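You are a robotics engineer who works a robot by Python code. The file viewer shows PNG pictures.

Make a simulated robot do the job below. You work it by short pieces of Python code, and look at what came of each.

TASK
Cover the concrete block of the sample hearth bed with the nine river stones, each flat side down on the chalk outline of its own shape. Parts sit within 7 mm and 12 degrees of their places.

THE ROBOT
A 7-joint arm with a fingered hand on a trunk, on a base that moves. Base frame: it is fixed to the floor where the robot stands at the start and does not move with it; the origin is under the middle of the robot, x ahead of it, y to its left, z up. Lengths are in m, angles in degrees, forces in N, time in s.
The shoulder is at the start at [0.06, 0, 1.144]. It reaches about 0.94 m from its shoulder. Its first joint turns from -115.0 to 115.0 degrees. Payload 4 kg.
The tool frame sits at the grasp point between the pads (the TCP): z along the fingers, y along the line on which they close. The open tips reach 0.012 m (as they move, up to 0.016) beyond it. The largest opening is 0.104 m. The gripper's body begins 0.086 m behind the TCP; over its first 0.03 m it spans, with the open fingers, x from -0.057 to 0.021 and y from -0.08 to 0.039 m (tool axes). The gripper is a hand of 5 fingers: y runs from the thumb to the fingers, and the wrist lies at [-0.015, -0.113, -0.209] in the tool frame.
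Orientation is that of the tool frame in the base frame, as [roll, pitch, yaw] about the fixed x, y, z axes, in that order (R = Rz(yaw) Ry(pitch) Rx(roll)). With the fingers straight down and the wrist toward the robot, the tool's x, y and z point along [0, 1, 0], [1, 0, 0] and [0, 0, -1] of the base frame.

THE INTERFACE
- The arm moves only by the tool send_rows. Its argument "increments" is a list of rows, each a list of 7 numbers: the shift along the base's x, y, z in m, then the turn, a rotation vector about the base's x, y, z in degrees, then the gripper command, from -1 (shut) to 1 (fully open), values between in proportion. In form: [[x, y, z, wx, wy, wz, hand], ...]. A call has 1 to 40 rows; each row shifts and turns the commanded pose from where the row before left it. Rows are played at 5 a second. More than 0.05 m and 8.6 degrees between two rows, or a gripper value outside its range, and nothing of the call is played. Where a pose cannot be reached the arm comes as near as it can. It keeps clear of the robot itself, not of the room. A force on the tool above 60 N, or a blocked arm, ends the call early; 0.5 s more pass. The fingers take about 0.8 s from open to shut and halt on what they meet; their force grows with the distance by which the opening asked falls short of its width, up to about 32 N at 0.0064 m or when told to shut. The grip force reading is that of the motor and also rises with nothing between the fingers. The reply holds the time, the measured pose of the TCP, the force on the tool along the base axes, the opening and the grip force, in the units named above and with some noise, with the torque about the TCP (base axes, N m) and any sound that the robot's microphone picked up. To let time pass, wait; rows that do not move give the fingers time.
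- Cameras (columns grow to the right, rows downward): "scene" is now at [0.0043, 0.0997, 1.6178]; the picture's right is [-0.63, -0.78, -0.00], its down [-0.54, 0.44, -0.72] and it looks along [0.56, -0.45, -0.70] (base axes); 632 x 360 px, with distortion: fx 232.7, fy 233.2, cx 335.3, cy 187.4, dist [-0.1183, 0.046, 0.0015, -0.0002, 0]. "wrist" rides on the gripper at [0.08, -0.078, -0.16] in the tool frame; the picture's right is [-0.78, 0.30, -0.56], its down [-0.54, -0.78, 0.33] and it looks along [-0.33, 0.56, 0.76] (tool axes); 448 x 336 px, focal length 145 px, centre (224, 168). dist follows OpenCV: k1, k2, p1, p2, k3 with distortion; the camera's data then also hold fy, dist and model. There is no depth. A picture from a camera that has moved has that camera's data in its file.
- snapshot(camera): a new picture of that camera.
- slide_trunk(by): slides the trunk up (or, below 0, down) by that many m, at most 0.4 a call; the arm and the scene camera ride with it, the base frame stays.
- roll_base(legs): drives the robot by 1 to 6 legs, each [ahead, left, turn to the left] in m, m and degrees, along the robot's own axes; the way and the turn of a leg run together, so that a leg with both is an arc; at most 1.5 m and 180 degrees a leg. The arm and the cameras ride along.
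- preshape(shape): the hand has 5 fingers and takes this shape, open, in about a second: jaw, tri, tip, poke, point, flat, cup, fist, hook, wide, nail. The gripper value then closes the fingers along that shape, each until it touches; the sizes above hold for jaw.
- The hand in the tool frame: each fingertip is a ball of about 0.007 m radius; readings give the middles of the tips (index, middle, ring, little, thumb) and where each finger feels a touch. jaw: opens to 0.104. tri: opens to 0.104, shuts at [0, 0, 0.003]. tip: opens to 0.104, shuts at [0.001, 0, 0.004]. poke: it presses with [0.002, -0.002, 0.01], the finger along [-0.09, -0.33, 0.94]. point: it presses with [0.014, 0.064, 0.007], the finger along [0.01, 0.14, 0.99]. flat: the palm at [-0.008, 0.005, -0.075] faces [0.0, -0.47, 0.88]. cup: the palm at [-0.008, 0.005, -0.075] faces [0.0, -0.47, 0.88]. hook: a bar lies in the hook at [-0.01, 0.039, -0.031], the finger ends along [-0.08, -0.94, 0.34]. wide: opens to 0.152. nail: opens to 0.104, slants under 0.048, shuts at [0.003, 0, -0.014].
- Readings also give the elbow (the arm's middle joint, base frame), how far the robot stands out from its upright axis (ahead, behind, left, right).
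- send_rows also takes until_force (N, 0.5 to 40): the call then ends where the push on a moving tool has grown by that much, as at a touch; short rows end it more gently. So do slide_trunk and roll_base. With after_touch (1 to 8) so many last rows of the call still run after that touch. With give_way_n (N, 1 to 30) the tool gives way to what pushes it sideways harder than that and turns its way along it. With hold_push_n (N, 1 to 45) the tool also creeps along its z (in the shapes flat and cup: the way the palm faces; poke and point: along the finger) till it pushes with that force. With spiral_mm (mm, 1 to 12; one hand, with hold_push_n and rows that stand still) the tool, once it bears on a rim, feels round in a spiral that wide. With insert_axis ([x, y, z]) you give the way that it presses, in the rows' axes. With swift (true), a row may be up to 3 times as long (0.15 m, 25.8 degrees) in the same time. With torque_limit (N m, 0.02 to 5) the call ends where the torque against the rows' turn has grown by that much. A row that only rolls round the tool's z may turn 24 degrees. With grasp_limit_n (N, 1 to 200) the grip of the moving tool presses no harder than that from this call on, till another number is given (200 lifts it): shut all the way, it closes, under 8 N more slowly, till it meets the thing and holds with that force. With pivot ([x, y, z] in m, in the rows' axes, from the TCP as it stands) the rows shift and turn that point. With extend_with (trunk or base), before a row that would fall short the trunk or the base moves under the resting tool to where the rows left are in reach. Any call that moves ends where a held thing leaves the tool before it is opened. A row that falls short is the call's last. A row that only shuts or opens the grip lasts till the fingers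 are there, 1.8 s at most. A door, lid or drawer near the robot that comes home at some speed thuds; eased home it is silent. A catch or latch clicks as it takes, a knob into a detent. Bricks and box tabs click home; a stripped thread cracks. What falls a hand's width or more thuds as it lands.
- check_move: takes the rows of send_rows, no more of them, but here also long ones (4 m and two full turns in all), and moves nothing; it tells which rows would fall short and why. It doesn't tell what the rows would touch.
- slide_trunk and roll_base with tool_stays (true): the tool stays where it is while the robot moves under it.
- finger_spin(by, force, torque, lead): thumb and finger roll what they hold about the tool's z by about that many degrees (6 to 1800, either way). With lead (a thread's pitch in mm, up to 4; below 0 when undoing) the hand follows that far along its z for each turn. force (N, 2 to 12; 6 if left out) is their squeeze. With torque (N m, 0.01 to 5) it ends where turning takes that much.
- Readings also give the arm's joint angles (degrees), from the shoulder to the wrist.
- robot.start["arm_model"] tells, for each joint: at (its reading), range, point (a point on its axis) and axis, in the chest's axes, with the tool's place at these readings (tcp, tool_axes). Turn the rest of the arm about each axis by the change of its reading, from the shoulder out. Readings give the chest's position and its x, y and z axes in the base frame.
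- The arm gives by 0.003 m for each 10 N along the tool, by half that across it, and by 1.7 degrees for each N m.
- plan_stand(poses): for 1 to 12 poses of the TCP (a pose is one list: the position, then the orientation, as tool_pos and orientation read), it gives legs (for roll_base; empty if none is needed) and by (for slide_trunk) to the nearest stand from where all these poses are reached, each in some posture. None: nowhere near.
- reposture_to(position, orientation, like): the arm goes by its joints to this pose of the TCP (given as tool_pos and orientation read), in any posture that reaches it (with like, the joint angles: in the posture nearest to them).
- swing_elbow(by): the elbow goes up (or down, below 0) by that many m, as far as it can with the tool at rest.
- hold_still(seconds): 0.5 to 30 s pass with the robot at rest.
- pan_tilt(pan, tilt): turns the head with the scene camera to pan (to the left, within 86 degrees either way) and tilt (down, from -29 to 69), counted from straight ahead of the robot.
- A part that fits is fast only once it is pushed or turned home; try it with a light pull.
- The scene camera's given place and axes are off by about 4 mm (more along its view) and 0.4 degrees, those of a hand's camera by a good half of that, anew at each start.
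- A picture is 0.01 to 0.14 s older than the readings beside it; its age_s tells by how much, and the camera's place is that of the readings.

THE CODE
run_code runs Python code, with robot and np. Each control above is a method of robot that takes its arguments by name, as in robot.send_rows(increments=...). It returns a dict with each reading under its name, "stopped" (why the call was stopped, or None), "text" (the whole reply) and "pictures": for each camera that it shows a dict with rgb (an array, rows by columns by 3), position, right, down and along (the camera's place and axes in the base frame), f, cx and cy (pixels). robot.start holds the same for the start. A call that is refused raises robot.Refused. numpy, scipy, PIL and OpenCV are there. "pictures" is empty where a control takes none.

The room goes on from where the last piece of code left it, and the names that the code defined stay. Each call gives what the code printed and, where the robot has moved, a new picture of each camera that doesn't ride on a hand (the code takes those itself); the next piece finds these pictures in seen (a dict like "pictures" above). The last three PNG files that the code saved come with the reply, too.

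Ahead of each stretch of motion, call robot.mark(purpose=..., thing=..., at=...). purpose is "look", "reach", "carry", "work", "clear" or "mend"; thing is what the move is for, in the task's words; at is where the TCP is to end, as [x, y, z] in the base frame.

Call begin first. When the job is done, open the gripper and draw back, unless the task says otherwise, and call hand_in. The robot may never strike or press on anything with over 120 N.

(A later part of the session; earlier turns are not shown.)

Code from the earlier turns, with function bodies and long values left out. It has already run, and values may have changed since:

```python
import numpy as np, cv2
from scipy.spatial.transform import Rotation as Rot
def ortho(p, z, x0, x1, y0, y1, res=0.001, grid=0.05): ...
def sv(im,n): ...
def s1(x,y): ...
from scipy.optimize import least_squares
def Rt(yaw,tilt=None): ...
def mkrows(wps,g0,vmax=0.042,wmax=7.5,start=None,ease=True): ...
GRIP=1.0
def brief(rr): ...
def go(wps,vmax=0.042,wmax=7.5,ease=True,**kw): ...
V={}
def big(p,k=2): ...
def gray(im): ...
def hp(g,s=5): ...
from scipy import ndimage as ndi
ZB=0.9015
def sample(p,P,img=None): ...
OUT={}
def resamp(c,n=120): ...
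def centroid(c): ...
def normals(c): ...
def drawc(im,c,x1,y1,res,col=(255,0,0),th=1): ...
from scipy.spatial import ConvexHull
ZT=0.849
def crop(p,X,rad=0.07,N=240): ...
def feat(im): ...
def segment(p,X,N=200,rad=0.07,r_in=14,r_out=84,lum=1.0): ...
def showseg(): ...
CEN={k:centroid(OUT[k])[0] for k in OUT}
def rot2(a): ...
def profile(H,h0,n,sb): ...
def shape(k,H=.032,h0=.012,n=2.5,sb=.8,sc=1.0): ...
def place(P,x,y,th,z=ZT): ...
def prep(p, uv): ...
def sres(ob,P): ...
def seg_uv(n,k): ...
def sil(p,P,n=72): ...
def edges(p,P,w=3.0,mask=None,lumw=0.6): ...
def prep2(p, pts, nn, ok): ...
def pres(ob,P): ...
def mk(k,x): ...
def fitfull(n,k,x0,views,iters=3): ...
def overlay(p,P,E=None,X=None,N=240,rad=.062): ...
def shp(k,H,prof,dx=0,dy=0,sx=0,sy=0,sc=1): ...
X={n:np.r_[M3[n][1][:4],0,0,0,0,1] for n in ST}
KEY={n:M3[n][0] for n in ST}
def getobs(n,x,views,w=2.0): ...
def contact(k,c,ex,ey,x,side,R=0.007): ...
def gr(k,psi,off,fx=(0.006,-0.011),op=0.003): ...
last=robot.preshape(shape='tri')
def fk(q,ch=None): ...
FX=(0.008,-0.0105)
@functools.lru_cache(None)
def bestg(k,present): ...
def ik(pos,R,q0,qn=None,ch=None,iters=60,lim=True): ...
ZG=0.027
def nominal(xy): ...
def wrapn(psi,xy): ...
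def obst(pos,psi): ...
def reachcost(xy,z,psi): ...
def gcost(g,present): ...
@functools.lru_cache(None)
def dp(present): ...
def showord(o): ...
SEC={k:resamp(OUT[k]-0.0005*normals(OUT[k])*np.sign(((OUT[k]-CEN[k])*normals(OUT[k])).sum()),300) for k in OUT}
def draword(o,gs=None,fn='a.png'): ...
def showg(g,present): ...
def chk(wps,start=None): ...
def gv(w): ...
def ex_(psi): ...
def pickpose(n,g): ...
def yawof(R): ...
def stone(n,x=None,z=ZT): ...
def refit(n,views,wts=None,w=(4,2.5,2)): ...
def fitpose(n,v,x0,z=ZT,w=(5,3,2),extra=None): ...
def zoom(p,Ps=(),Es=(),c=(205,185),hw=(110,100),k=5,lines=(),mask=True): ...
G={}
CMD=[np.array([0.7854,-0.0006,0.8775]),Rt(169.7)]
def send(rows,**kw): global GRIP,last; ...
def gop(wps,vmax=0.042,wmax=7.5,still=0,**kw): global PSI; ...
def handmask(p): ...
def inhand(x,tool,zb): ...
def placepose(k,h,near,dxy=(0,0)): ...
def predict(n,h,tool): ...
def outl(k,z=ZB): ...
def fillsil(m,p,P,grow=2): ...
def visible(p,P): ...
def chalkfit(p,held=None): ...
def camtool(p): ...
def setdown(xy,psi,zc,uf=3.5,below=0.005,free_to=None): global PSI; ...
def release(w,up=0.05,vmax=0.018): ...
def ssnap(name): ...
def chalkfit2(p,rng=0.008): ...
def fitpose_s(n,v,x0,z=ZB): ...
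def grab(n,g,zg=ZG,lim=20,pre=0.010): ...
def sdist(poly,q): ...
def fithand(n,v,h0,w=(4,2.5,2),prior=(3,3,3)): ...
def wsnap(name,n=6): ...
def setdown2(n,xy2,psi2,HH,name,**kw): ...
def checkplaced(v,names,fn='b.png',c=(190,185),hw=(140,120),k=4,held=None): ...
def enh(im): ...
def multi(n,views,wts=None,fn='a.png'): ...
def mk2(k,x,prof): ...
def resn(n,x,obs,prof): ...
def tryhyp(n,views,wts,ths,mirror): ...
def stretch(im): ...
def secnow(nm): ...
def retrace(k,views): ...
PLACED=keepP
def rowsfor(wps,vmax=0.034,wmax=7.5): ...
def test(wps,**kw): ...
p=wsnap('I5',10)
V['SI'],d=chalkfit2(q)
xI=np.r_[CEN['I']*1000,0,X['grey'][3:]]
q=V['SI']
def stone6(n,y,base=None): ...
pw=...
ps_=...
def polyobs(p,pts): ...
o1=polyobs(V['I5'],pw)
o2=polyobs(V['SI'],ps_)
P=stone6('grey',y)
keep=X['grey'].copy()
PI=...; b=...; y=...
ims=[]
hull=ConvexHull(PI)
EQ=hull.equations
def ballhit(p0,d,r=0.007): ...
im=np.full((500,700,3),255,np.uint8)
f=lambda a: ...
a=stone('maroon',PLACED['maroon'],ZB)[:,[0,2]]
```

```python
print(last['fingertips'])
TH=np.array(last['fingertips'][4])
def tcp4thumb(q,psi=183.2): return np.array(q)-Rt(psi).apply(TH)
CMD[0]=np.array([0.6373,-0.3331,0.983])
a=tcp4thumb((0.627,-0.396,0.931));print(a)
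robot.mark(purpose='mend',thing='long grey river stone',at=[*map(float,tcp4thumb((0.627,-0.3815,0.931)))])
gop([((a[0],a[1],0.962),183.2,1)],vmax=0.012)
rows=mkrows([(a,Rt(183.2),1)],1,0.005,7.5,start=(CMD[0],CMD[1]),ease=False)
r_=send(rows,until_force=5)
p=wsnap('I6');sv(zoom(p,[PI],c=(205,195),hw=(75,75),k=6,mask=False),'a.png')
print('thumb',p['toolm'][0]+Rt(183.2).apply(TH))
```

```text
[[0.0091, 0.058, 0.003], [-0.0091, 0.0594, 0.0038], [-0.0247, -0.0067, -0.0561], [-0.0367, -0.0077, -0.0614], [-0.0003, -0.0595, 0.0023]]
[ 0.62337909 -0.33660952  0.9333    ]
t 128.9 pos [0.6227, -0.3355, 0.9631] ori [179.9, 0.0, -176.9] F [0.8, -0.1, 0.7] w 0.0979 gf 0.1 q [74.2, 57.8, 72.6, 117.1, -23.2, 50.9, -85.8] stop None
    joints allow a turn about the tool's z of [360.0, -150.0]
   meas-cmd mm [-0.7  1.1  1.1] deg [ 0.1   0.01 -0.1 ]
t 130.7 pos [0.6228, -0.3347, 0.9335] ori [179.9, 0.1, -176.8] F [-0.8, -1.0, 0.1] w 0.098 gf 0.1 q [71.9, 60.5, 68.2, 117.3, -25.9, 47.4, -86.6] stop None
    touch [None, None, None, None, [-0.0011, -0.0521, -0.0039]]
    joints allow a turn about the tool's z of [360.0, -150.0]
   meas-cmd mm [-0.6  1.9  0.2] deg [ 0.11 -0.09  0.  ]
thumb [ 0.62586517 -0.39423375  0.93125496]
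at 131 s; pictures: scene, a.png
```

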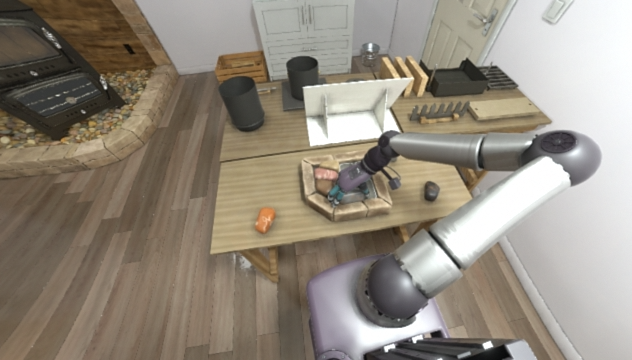

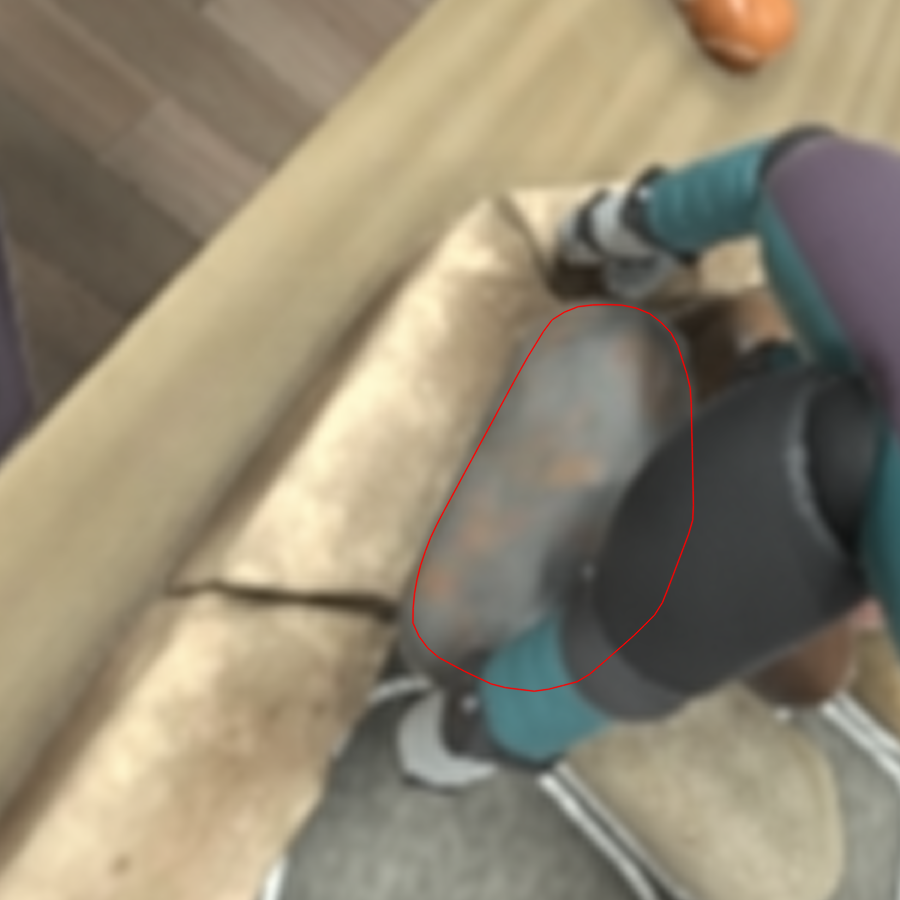

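```python
r_=send([[0.0003,0.0025,0,0,0,0,1]]*4,until_force=9)
p=wsnap('I7');q=ssnap('SI2');V['SI2'],d=chalkfit2(q);print(d)
print('thumb',p['toolm'][0]+Rt(183.2).apply(TH),last['fingertips'])
a=zoom(p,[stone('grey',xI,ZB),stone('cream',PLACED['cream'],ZB)],lines=[outl('G')],c=(205,195),hw=(75,70),k=6,mask=False);b=zoom(V['SI2'],[stone('grey',xI,ZB)],c=(345,185),hw=(35,35),k=12,mask=False)
sv(np.hstack([a,b]),'a.png')
```

```text
t 134.1 pos [0.625, -0.3253, 0.9341] ori [179.9, 0.1, -177.0] F [0.4, -1.3, -0.4] w 0.0947 gf 0.0 q [70.6, 60.2, 68.3, 117.8, -25.7, 46.2, -85.5] stop None
    touch [None, None, None, None, [0.001, -0.051, -0.0001]]
    joints allow a turn about the tool's z of [360.0, -150.0]
   meas-cmd mm [0.4 1.3 0.8] deg [ 0.11 -0.09 -0.2 ]
[-0.0035  0.003 ]
thumb [ 0.62778548 -0.38472215  0.93137406] [[0.0091, 0.058, 0.003], [-0.0091, 0.0594, 0.0038], [-0.0247, -0.0067, -0.0561], [-0.0367, -0.0077, -0.0614], [0.0013, -0.0574, 0.0017]]
at 134 s; pictures: scene, a.png
```

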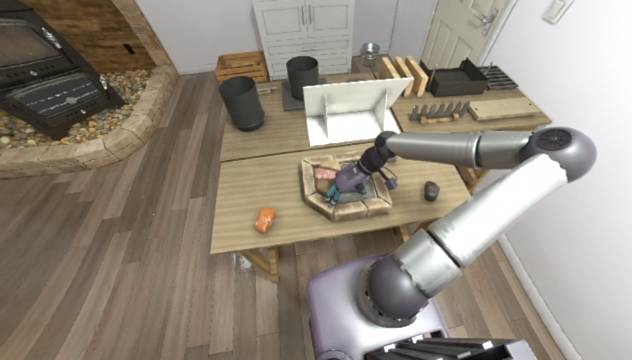

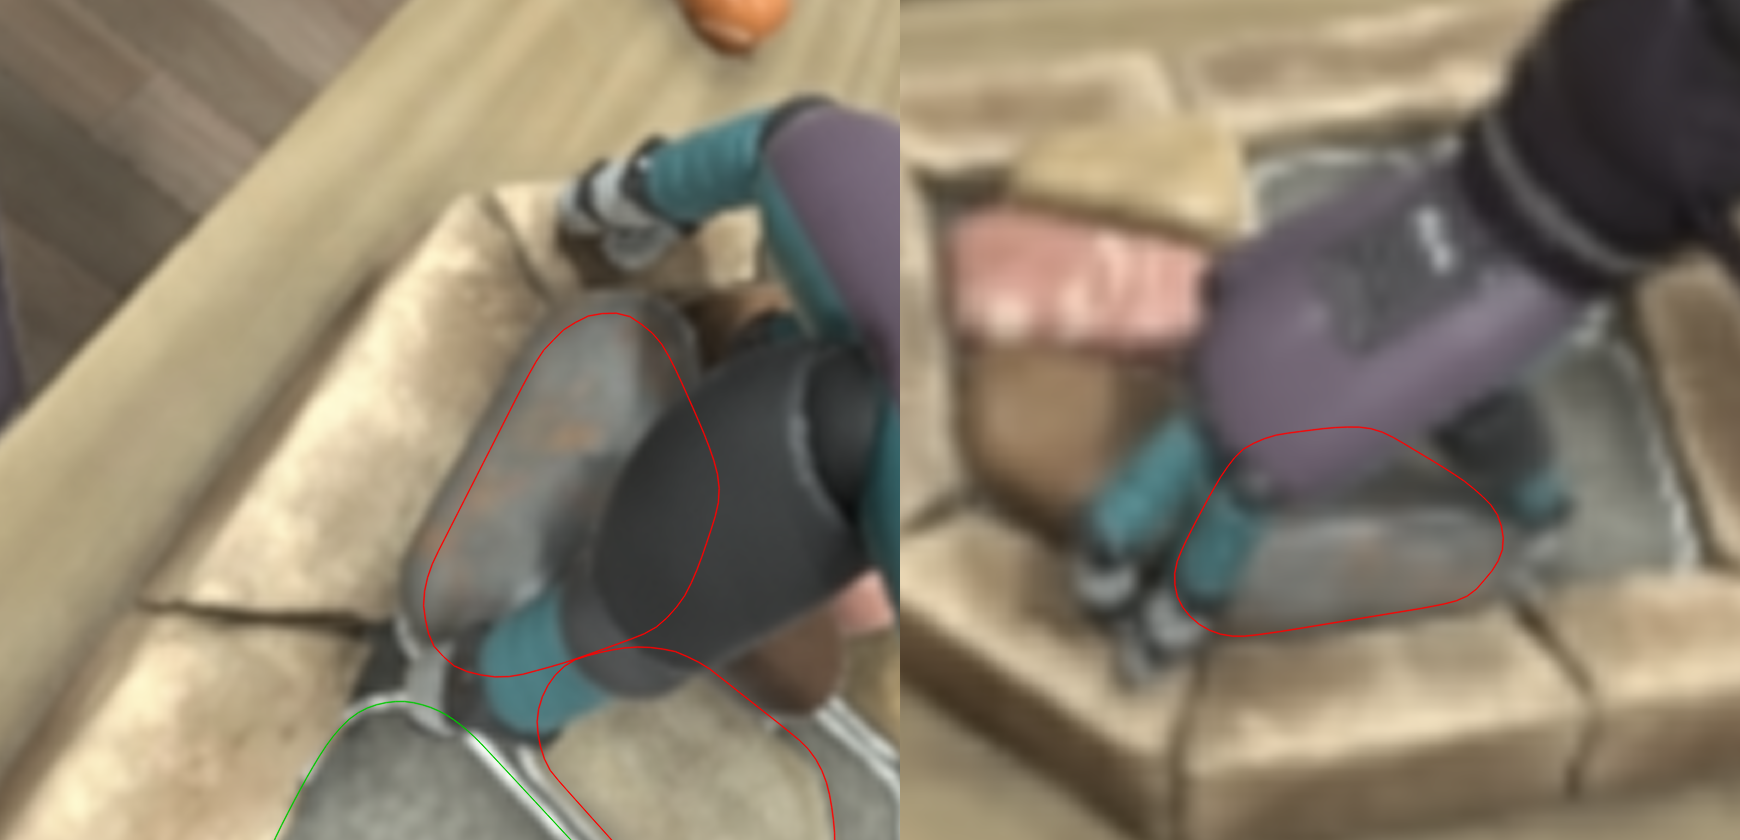

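```python
TH=np.array([0.0005,-0.0585,0.002])
robot.mark(purpose='mend',thing='long grey river stone',at=[*map(float,tcp4thumb((0.6165,-0.330,0.926)))])
gop([(tcp4thumb((0.620,-0.391,0.933)),183.2,1),(tcp4thumb((0.597,-0.387,0.935)),183.2,1),(tcp4thumb((0.590,-0.365,0.935)),183.2,1),(tcp4thumb((0.593,-0.331,0.935)),183.2,1)],vmax=0.012)
p=wsnap('I8');print('thumb',p['toolm'][0]+Rt(183.2).apply(last['fingertips'][4]))
sv(zoom(p,[stone('grey',xI,ZB)],c=(215,215),hw=(85,75),k=6,mask=False),'b.png')
rows=mkrows([(tcp4thumb((0.602,-0.331,0.933)),Rt(183.2),1),(tcp4thumb((0.614,-0.331,0.927)),Rt(183.2),1)],1,0.0025,7.5,start=(CMD[0],CMD[1]),ease=False)
r_=send(rows,until_force=7)
p=wsnap('I9');q=ssnap('SI3');V['SI3'],d=chalkfit2(q);print(d)
print('thumb',p['toolm'][0]+Rt(183.2).apply(last['fingertips'][4]))
a=zoom(p,[stone('grey',xI,ZB)],lines=[outl('G')],c=(215,215),hw=(75,70),k=6,mask=False);b=zoom(V['SI3'],[stone('grey',xI,ZB)],c=(345,185),hw=(35,35),k=12,mask=False)
sv(np.hstack([a,b]),'a.png')
```

```text
t 136.7 pos [0.5891, -0.2703, 0.9356] ori [179.9, 0.0, -177.0] F [-0.2, 0.2, 0.2] w 0.1039 gf 0.0 q [67.2, 56.2, 69.3, 126.6, -24.9, 37.2, -79.2] stop None
    joints allow a turn about the tool's z of [360.0, -170.0]
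   meas-cmd mm [-1.1  2.3 -1.4] deg [ 0.1   0.01 -0.2 ]
thumb [ 0.59244815 -0.3294392   0.93420345]
t 139.2 pos [0.61, -0.2717, 0.9287] ori [179.9, 0.0, -177.0] F [-0.9, -0.7, -0.8] w 0.1039 gf 0.0 q [64.0, 58.1, 67.2, 122.6, -25.5, 37.9, -79.4] stop None
    touch [None, None, None, None, [-0.0058, -0.0599, 0.0041]]
    joints allow a turn about the tool's z of [360.0, -160.0]
   meas-cmd mm [-1.2  0.9 -0.3] deg [ 0.1   0.01 -0.2 ]
[-0.00475  0.0025 ]
thumb [ 0.61210252 -0.33058118  0.92714223]
at 139 s; pictures: scene, b.png, a.png
```

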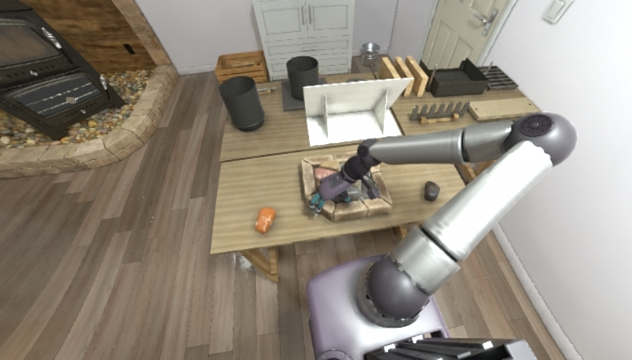

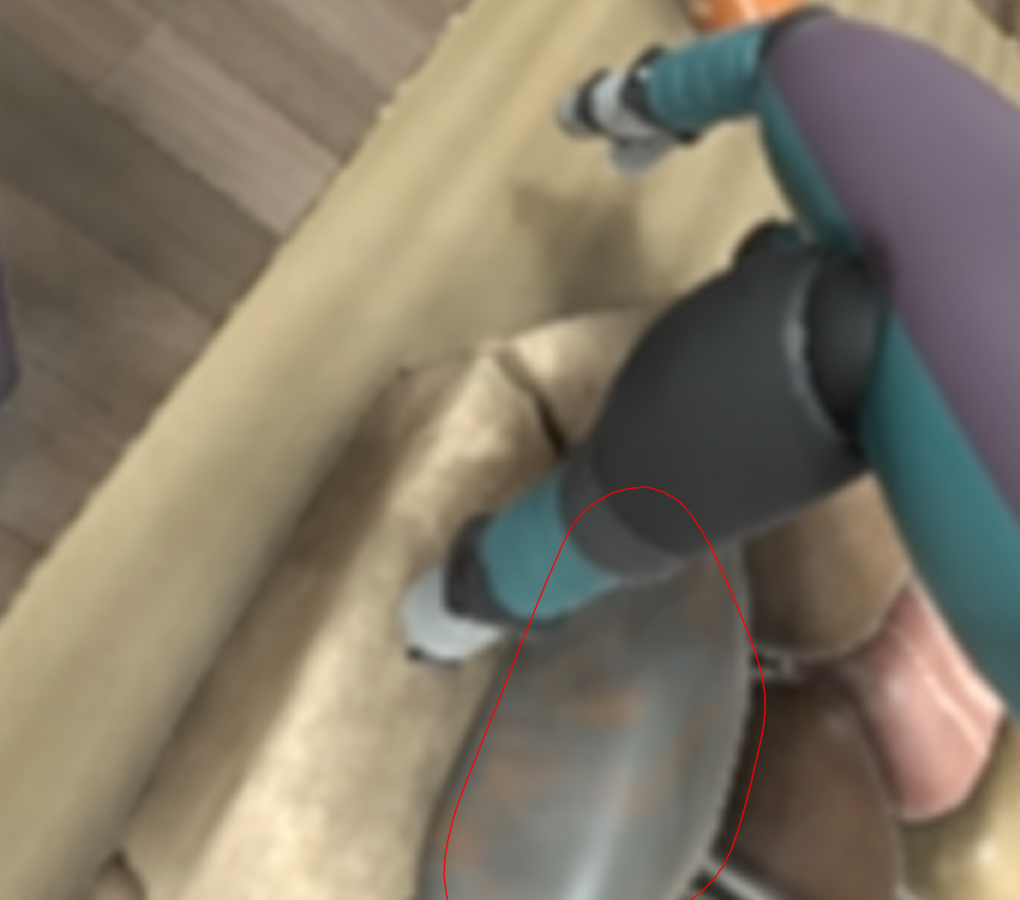

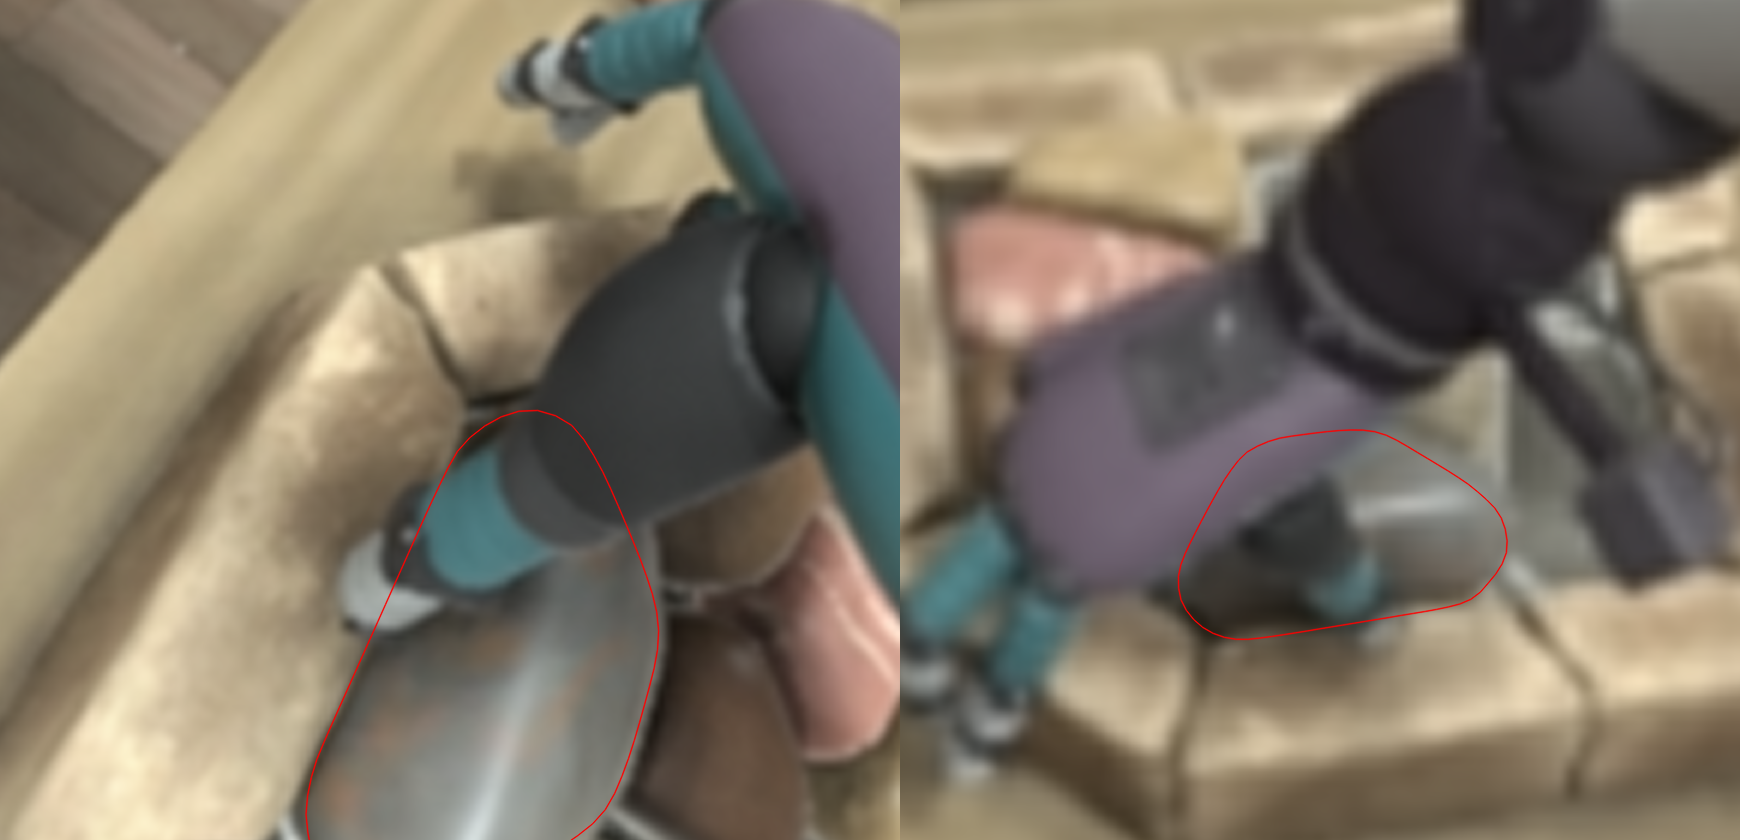

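```python
r_=send([[0.002,0,-0.001,0,0,0,1]]*2+[[0,0,0,0,0,0,1]],until_force=7)
p=wsnap('I10');q=ssnap('SI4');V['SI4'],d=chalkfit2(q);print(d)
print('thumb',p['toolm'][0]+Rt(183.2).apply(last['fingertips'][4]))
a=zoom(p,[stone('grey',xI,ZB)],lines=[outl('G')],c=(215,240),hw=(75,70),k=6,mask=False);b=zoom(V['I9'],[stone('grey',xI,ZB)],c=(215,240),hw=(75,70),k=6,mask=False)
sv(np.hstack([b,a]),'a.png')
```

```text
t 140.3 pos [0.6138, -0.2711, 0.9279] ori [179.9, 0.1, -177.0] F [-0.5, -1.0, -0.2] w 0.0999 gf 0.1 q [63.3, 58.5, 66.9, 122.0, -25.6, 37.8, -79.4] stop None
    joints allow a turn about the tool's z of [360.0, -160.0]
   meas-cmd mm [-1.4  1.5  0.9] deg [ 0.11 -0.09 -0.2 ]
[-0.004    0.00225]
thumb [ 0.61731221 -0.3301038   0.92647137]
at 140 s; pictures: scene, a.png
```

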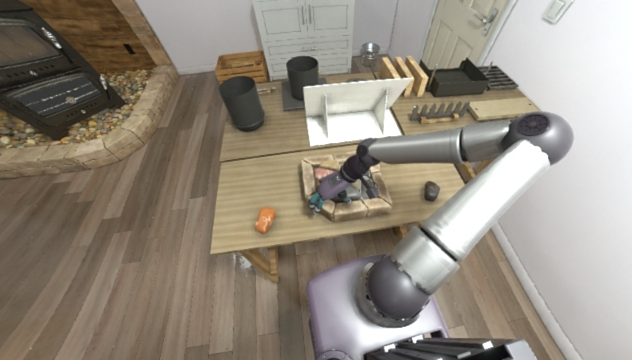

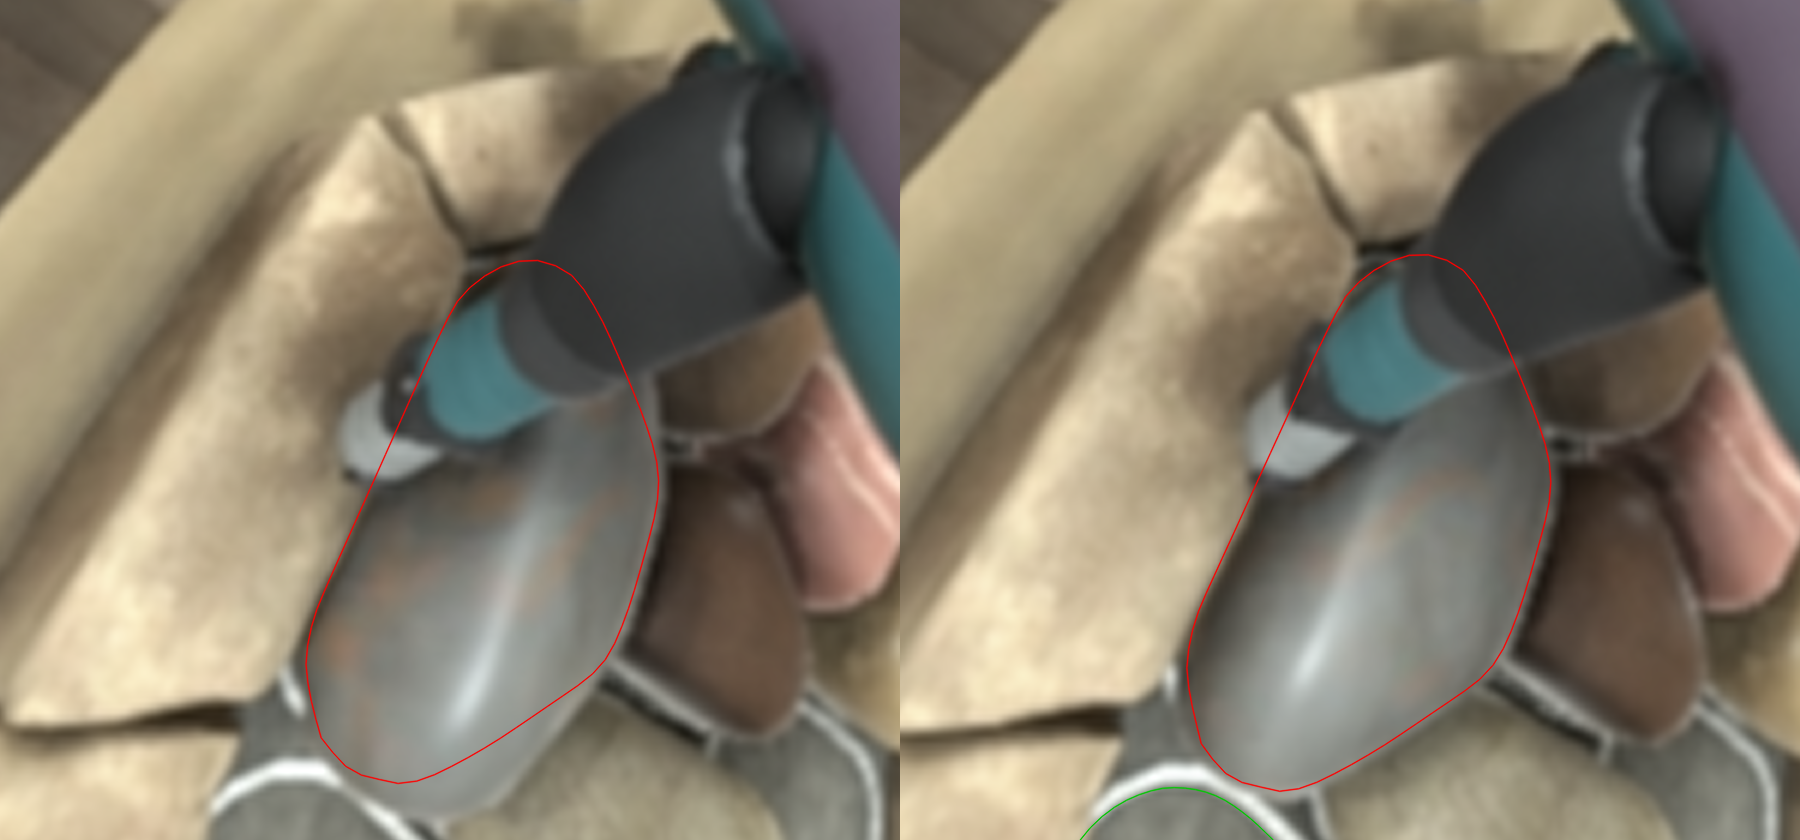

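```python
c=CMD[0].copy()
robot.mark(purpose='clear',thing='long grey river stone',at=[float(c[0]-0.006),float(c[1]),0.975])
gop([((c[0]-0.006,c[1],c[2]+0.008),183.2,1),((c[0]-0.006,c[1],0.975),183.2,1)],vmax=0.018)
PLACED['grey']=xI.copy()
p=wsnap('I11');checkplaced('I11',['grey','maroon','cream'],c=(215,250),hw=(100,85),k=5)
for nm in PLACED: SEC[KEY[nm]]=secnow(nm)
for psi_ in(72,76,80,84,88):
    for off in(-.002,0,.002,.004):
        g=gr('G',psi_,off,FX)
        if g: showg(g,'HDAFEI')
X['orange'][4:8]=0
x=multi('orange',['f','g','H4','A4','A6','I8'])
```

```text
t 141.8 pos [0.6087, -0.2706, 0.9745] ori [179.9, 0.1, -176.9] F [-0.1, 0.0, 0.8] w 0.0999 gf 0.1 q [68.4, 53.6, 75.1, 122.7, -20.8, 43.4, -78.4] stop None
    joints allow a turn about the tool's z of [90.0, -160.0]
   meas-cmd mm [-0.5  2.  -0.5] deg [ 0.11 -0.09 -0.1 ]
I11 grey off mm [ 1.  -3.6] deg -2.0 res 0.38 pts 61 chalk [-0.001    0.00175] 80
I11 maroon off mm [-0.8  1.6] deg -12.8 res 0.63 pts 52 chalk [-0.001    0.00175] 80
I11 cream off mm [-0.6 -1.7] deg -0.8 res 0.16 pts 60 chalk [-0.001    0.00175] 80
G orange psi 72 off -2 w 86 fr 11 aT -13 aF [ -2. -37.] dv 4.4 clear 20.7
G orange psi 72 off 0 w 88 fr 8 aT -10 aF [  1. -32.] dv 3.2 clear 18.9
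G orange psi 72 off 2 w 89 fr 5 aT -7 aF [  4. -20.] dv 2.3 clear 17.0
G orange psi 72 off 4 w 90 fr 6 aT -5 aF [ -0. -17.] dv 1.6 clear 15.2
G orange psi 76 off -2 w 87 fr 9 aT -11 aF [ -2. -28.] dv 3.8 clear 17.0
G orange psi 76 off 0 w 88 fr 6 aT -8 aF [  1. -24.] dv 3.1 clear 15.2
G orange psi 76 off 2 w 89 fr 3 aT -6 aF [  4. -20.] dv 2.4 clear 13.3
G orange psi 76 off 4 w 90 fr 1 aT -3 aF [  7. -10.] dv 1.7 clear 11.4
G orange psi 80 off -2 w 88 fr 8 aT -9 aF [ -1. -21.] dv 3.8 clear 13.2
G orange psi 80 off 0 w 88 fr 5 aT -6 aF [  1. -17.] dv 3.1 clear 11.3
G orange psi 80 off 2 w 89 fr 2 aT -3 aF [  4. -13.] dv 2.4 clear 9.4
G orange psi 80 off 4 w 90 fr 0 aT -1 aF [  7. -10.] dv 1.6 clear 7.4
G orange psi 84 off -2 w 88 fr 7 aT -7 aF [ -1. -20.] dv 3.8 clear 9.3
G orange psi 84 off 0 w 89 fr 4 aT -4 aF [  2. -17.] dv 3.0 clear 7.3
G orange psi 84 off 2 w 89 fr 2 aT -1 aF [ 12. -13.] dv 2.1 clear 5.3
G orange psi 84 off 4 w 90 fr 0 aT 2 aF [ 22. -17.] dv 0.9 clear 3.2
G orange psi 88 off -2 w 88 fr 4 aT -4 aF [ 14. -20.] dv 3.5 clear 5.2
G orange psi 88 off 0 w 89 fr 1 aT -1 aF [ 17. -23.] dv 2.3 clear 3.2
G orange psi 88 off 2 w 90 fr 2 aT 2 aF [ 20. -19.] dv 1.0 clear 1.1
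G orange psi 88 off 4 w 90 fr 3 aT 4 aF [ 32. -15.] dv -0.6 clear -1.0
orange [647.25 -38.91 163.93  37.     0.     0.     0.     0.     1.01   0.04  -0.1 ] -> [647.29 -39.93 164.    37.37   8.71  -4.92  -0.02   0.     1.01   0.22   0.31] 0.92
at 142 s; pictures: scene, b.png, a.png
```

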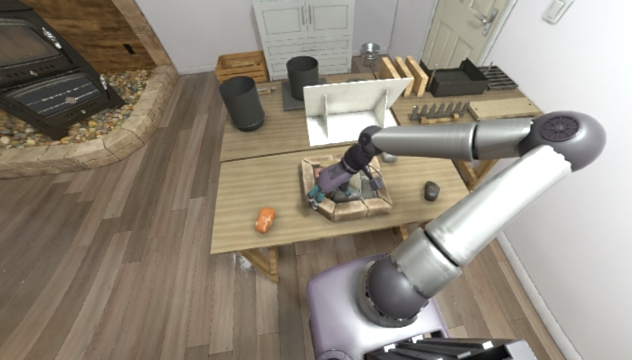

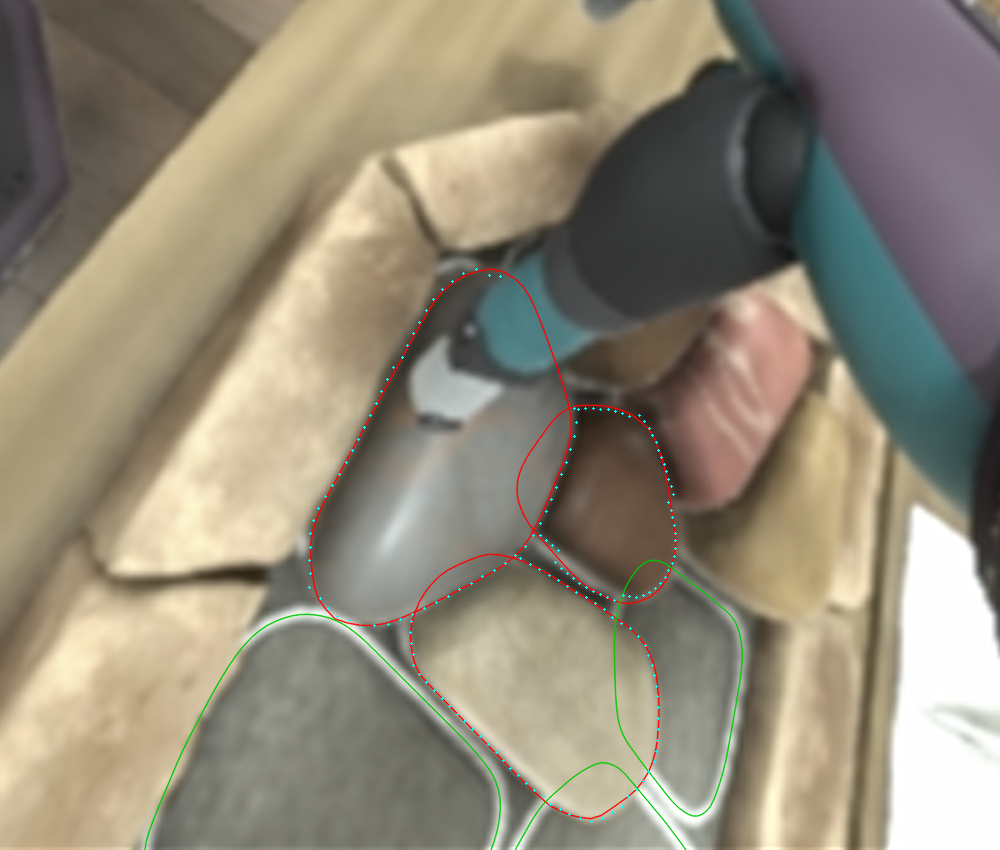

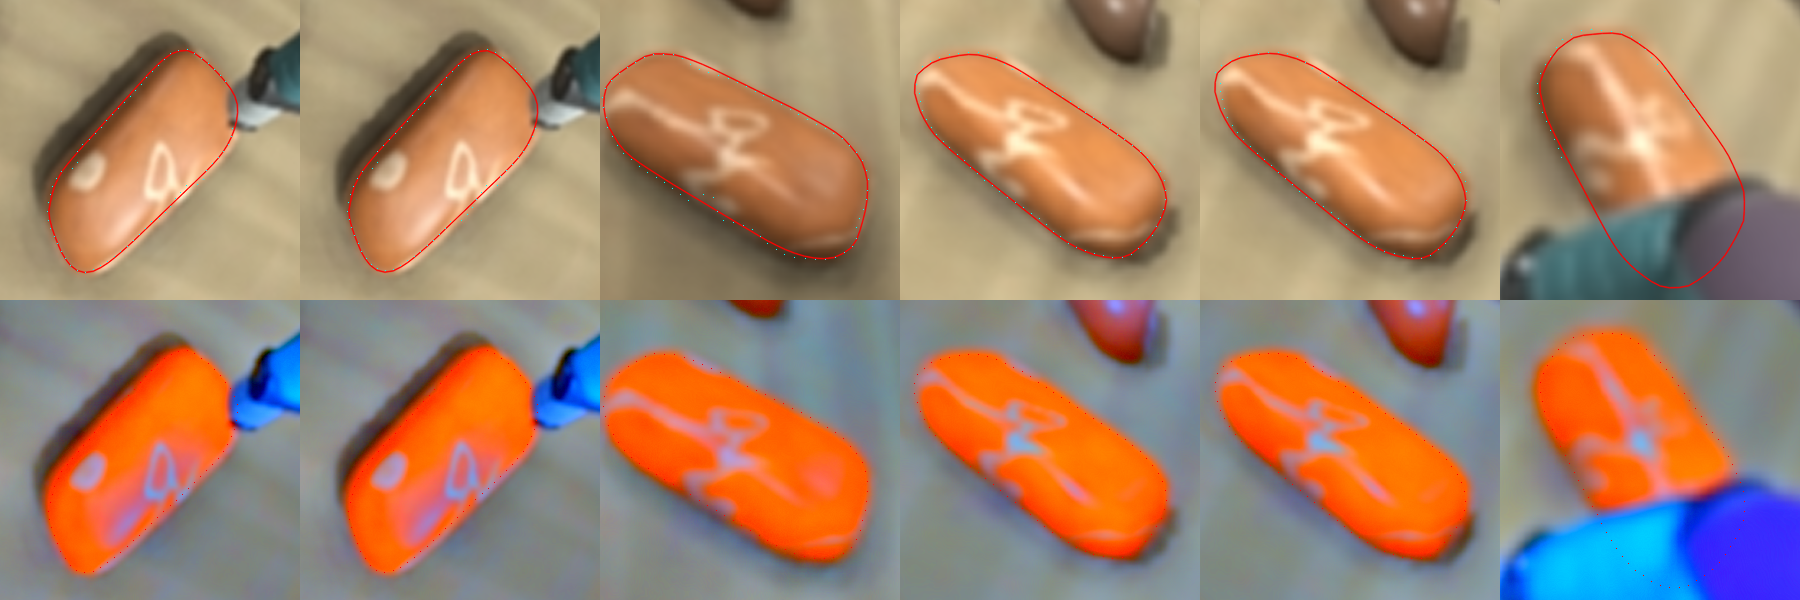

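```python
PLACED['grey'][:3]=[*(CEN['I']*1000+[.7,-2.8]),-1.5];PLACED['cream'][:3]=[*(CEN['F']*1000+[-.9,-1.5]),-1]
n='orange';X[n]=x.copy();X[n][:3]=[647,-39,164];G['G']=g=gr('G',81,0.002,FX);showg(g,'HDAFEI')
xy,psi=pickpose(n,g);print(xy,psi)
robot.mark(purpose='reach',thing='orange river stone',at=[*map(float,xy),ZT+ZG])
w=[((0.63,-0.13,0.972),psi-22,1),((0.645,-0.055,0.95),psi-3,1),((*xy,0.92),psi,1)]
xyp=CEN['G']
print(test(w+[((*xy,0.875),psi,None),((*xy,0.94),psi,None),((0.65,-0.13,0.985),psi-40,None),((*xyp,0.982),81,None),((*xyp,0.927),81,None)],vmax=.05,wmax=8.5))
gop(w,still=1,check=True)
p=wsnap('G1');print(last['fingertips'])
x=multi('orange',['f','g','H4','A4','A6','G1'],[.7,.7,1,1,1,1.5])
x1,E,e=fitpose(n,'G1',x);print(x1[:3],e)
```

```text
G orange psi 81 off 2 w 89 fr 3 aT -3 aF [ 11. -13.] dv 2.4 clear 8.4
[ 0.64540077 -0.03935765] 245.0
every row is in reach
t 145.1 pos [0.6448, -0.0373, 0.9201] ori [179.9, 0.0, -115.3] F [0.4, 0.4, 0.6] w 0.1018 gf 0.1 q [9.6, 74.3, 68.3, 84.4, -32.3, 72.4, -98.8] stop None
    joints allow a turn about the tool's z of [160.0, -100.0]
   meas-cmd mm [-0.6  2.1  0.1] deg [ 0.04  0.09 -0.3 ]
[[0.0091, 0.058, 0.003], [-0.0091, 0.0594, 0.0038], [-0.0247, -0.0067, -0.0561], [-0.0367, -0.0077, -0.0614], [0.0002, -0.0601, 0.0012]]
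orange [647.   -39.   164.    37.37   8.71  -4.92  -0.02   0.     1.01   0.22   0.31] -> [647.82 -39.17 163.67  38.44  10.17  -1.02  -0.03  -0.01   1.01   0.11   0.07] 1.0
[647.85233243 -38.61636564 163.0559795 ] 0.38071758829738567
at 145 s; pictures: scene, a.png
```

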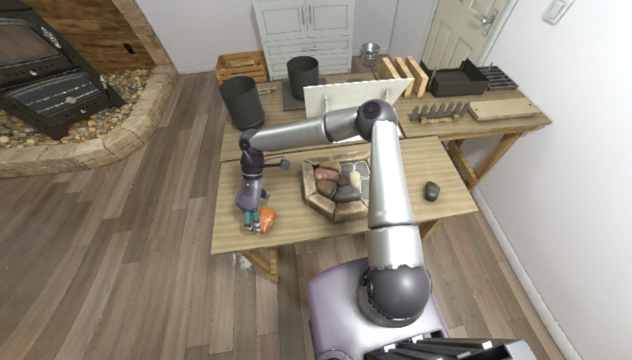

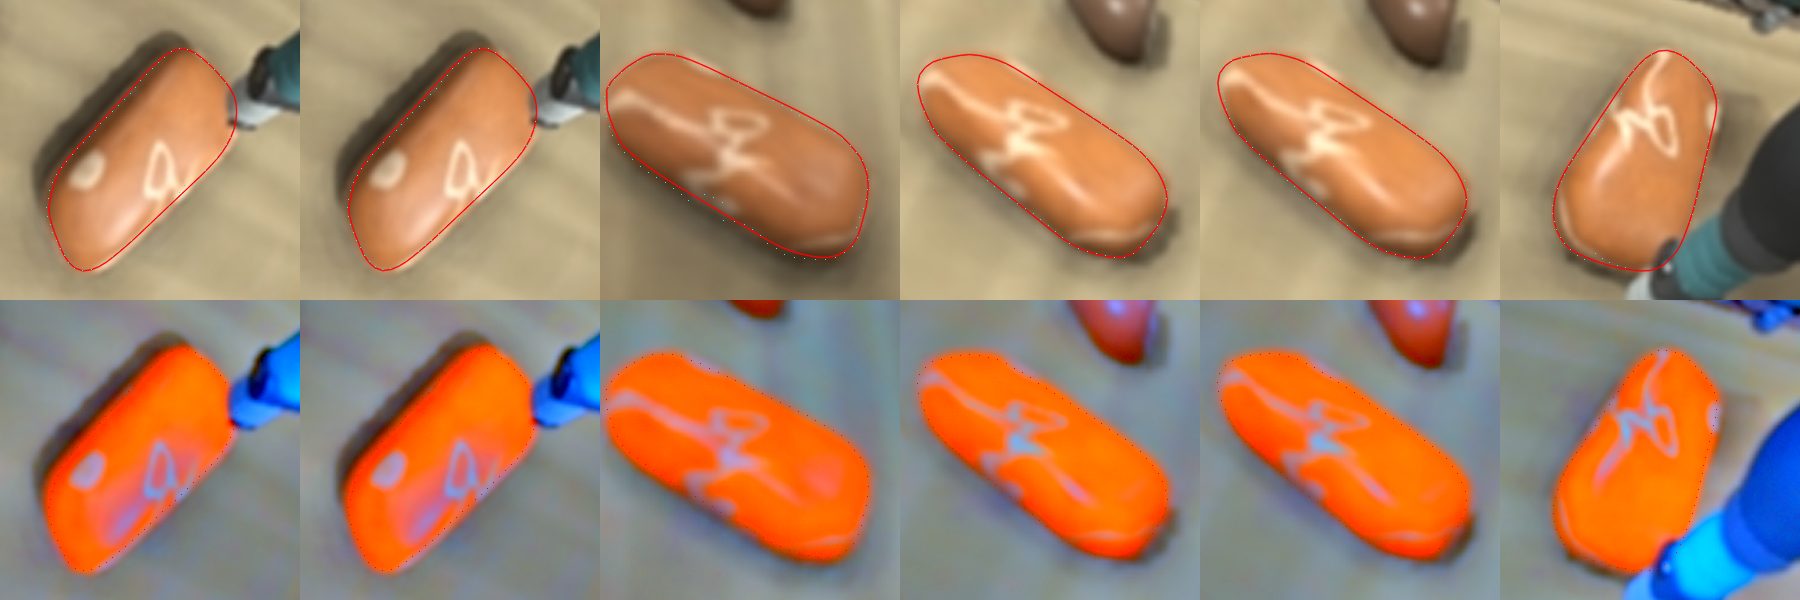

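```python
CMD[0]=CMD[0]+[-0.0006,0.0015,0]
X[n]=x.copy();X[n][:3]=[647.8,-38.9,163.4]
xy,psi=pickpose(n,g);PSI=psi
rows=mkrows([((*xy,0.905),Rt(psi),1),((*xy,ZT+0.0245),Rt(psi),1)],GRIP,0.005,7.5,start=(CMD[0],CMD[1]),ease=False)
r_=send(rows,until_force=6)
if not r_['stopped']:
    send([[0,0,0,0,0,0,-1],[0,0,0,0,0,0,-1]],grasp_limit_n=24);HELD=n
p=wsnap('G3');print(last['fingertips'])
h0=inhand(X[n],p['toolm'],ZT);print(h0)
HH,x,z,E=fithand(n,'G3',h0)
sv(zoom(p,[stone(n,x,z)],[E],hw=(70,70),k=6,mask=False),'a.png')
```

```text
t 147.6 pos [0.6471, -0.0388, 0.8729] ori [179.9, 0.0, -115.3] F [-0.2, -0.4, 0.6] w 0.1018 gf 0.0 q [8.2, 78.6, 64.8, 83.2, -34.6, 69.1, -101.0] stop None
    joints allow a turn about the tool's z of [150.0, -100.0]
   meas-cmd mm [ 0.9  0.4 -0.6] deg [0.04 0.09 0.3 ]
t 149.1 pos [0.6469, -0.0387, 0.8734] ori [179.9, 0.0, -115.4] F [-0.6, 0.3, 2.0] w 0.0918 gf 24.1 q [8.3, 78.5, 64.8, 83.2, -34.6, 69.1, -100.9] stop None
    mean force [-0.78, 0.15, 0.66]
    touch [[0.0089, 0.0482, 0.0052], [-0.0084, 0.0459, 0.0049], None, None, [0.0003, -0.0444, 0.001]]
    joints allow a turn about the tool's z of [150.0, -100.0]
   meas-cmd mm [ 0.7  0.5 -0.1] deg [0.04 0.09 0.2 ]
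[[0.0088, 0.0524, 0.0045], [-0.0098, 0.0496, 0.0046], [-0.0248, -0.0078, -0.0612], [-0.0357, -0.0091, -0.0667], [0.0003, -0.0506, 0.0036]]
{'loc': array([-0.00023152,  0.00111712]), 'dth': np.float64(278.83490489580316), 'dz': np.float64(0.02389730617768948)}
inhand G3 [-1.   0.7] -81.7 give 0.3 touch res [ 0.2  0.  -0.1] edge 0.3
at 149 s; pictures: scene, a.png
```

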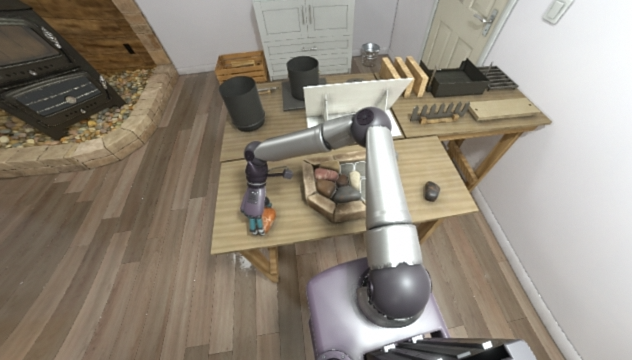

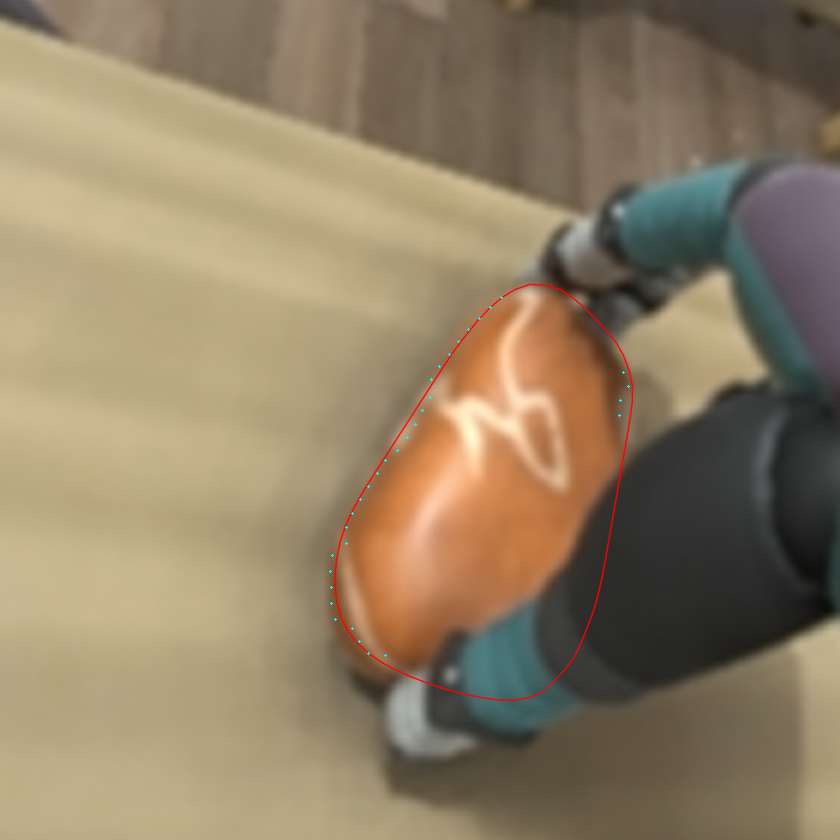

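```python
HH['dth']=-81.4;HH['loc']=np.array([-0.0007,0.0008]);HH['dz']=0.024
xy2,psi2=placepose('G',HH,81,np.array([0,-0.0005]));print(xy2,psi2)
robot.mark(purpose='carry',thing='orange river stone',at=[*map(float,xy2),ZB+HH['dz']])
c=CMD[0].copy();psi=PSI
w=[((c[0],c[1],0.895),psi,None),((0.648,-0.06,0.935),psi-12,None),((0.65,-0.15,0.98),psi-55,None),((*xy2,0.979),psi2,None)]
print(test(w+[((*xy2,0.925),psi2,None)]))
gop(w,vmax=0.032,wmax=7,still=1,check=True)
p=wsnap('G4');print(last['fingertips']);h,x,z,E=fithand(n,'G4',HH);d,npt=chalkfit(p,stone(n,x,z));print(d,npt)
checkplaced('G4',['grey','maroon','brown','pink','cream'],held=stone(n,x,z),c=(150,150),hw=(130,110),k=5)
sv(zoom(p,[stone(n,x,z)],[E],hw=(70,70),k=6,mask=False),'a.png')
```

```text
[ 0.66311829 -0.41334083] 81.39999999999998
every row is in reach
t 155.5 pos [0.6606, -0.4137, 0.9782] ori [-180.0, 0.2, 81.7] F [-0.3, -0.7, -2.8] w 0.0908 gf 24.2 q [49.9, 15.6, 33.2, 135.8, 14.4, -5.7, -26.9] stop None
    touch [[0.0088, 0.0472, 0.0048], [-0.0084, 0.0453, 0.0055], None, None, [0.0002, -0.0459, 0.0015]]
    joints allow a turn about the tool's z of [0.0, -230.0]
   meas-cmd mm [-2.5 -0.4 -0.8] deg [-0.2   0.03  0.3 ]
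[[0.0091, 0.051, 0.0042], [-0.0098, 0.0496, 0.0046], [-0.0246, -0.0041, -0.0645], [-0.037, -0.0061, -0.0707], [0.0008, -0.0514, 0.0038]]
inhand G4 [-1.6  2.2] -81.5 give 0.8 touch res [ 0.3  0.4 -0.7] edge 0.32
[-0.00175  0.00125] 45
G4 grey off mm [ 0.5 -2. ] deg -2.1 res 0.59 pts 71 chalk [-0.00175  0.00125] 45
G4 maroon off mm [-0.5  1.8] deg -1.7 res 0.33 pts 52 chalk [-0.00175  0.00125] 45
G4 brown off mm [0.8 0.2] deg -1.9 res 0.22 pts 72 chalk [-0.00175  0.00125] 45
G4 pink off mm [ 0.3 -0.9] deg -0.6 res 0.15 pts 46 chalk [-0.00175  0.00125] 45
G4 cream off mm [-0.8 -2.8] deg 0.9 res 0.2 pts 58 chalk [-0.00175  0.00125] 45
at 155 s; pictures: scene, b.png, a.png
```

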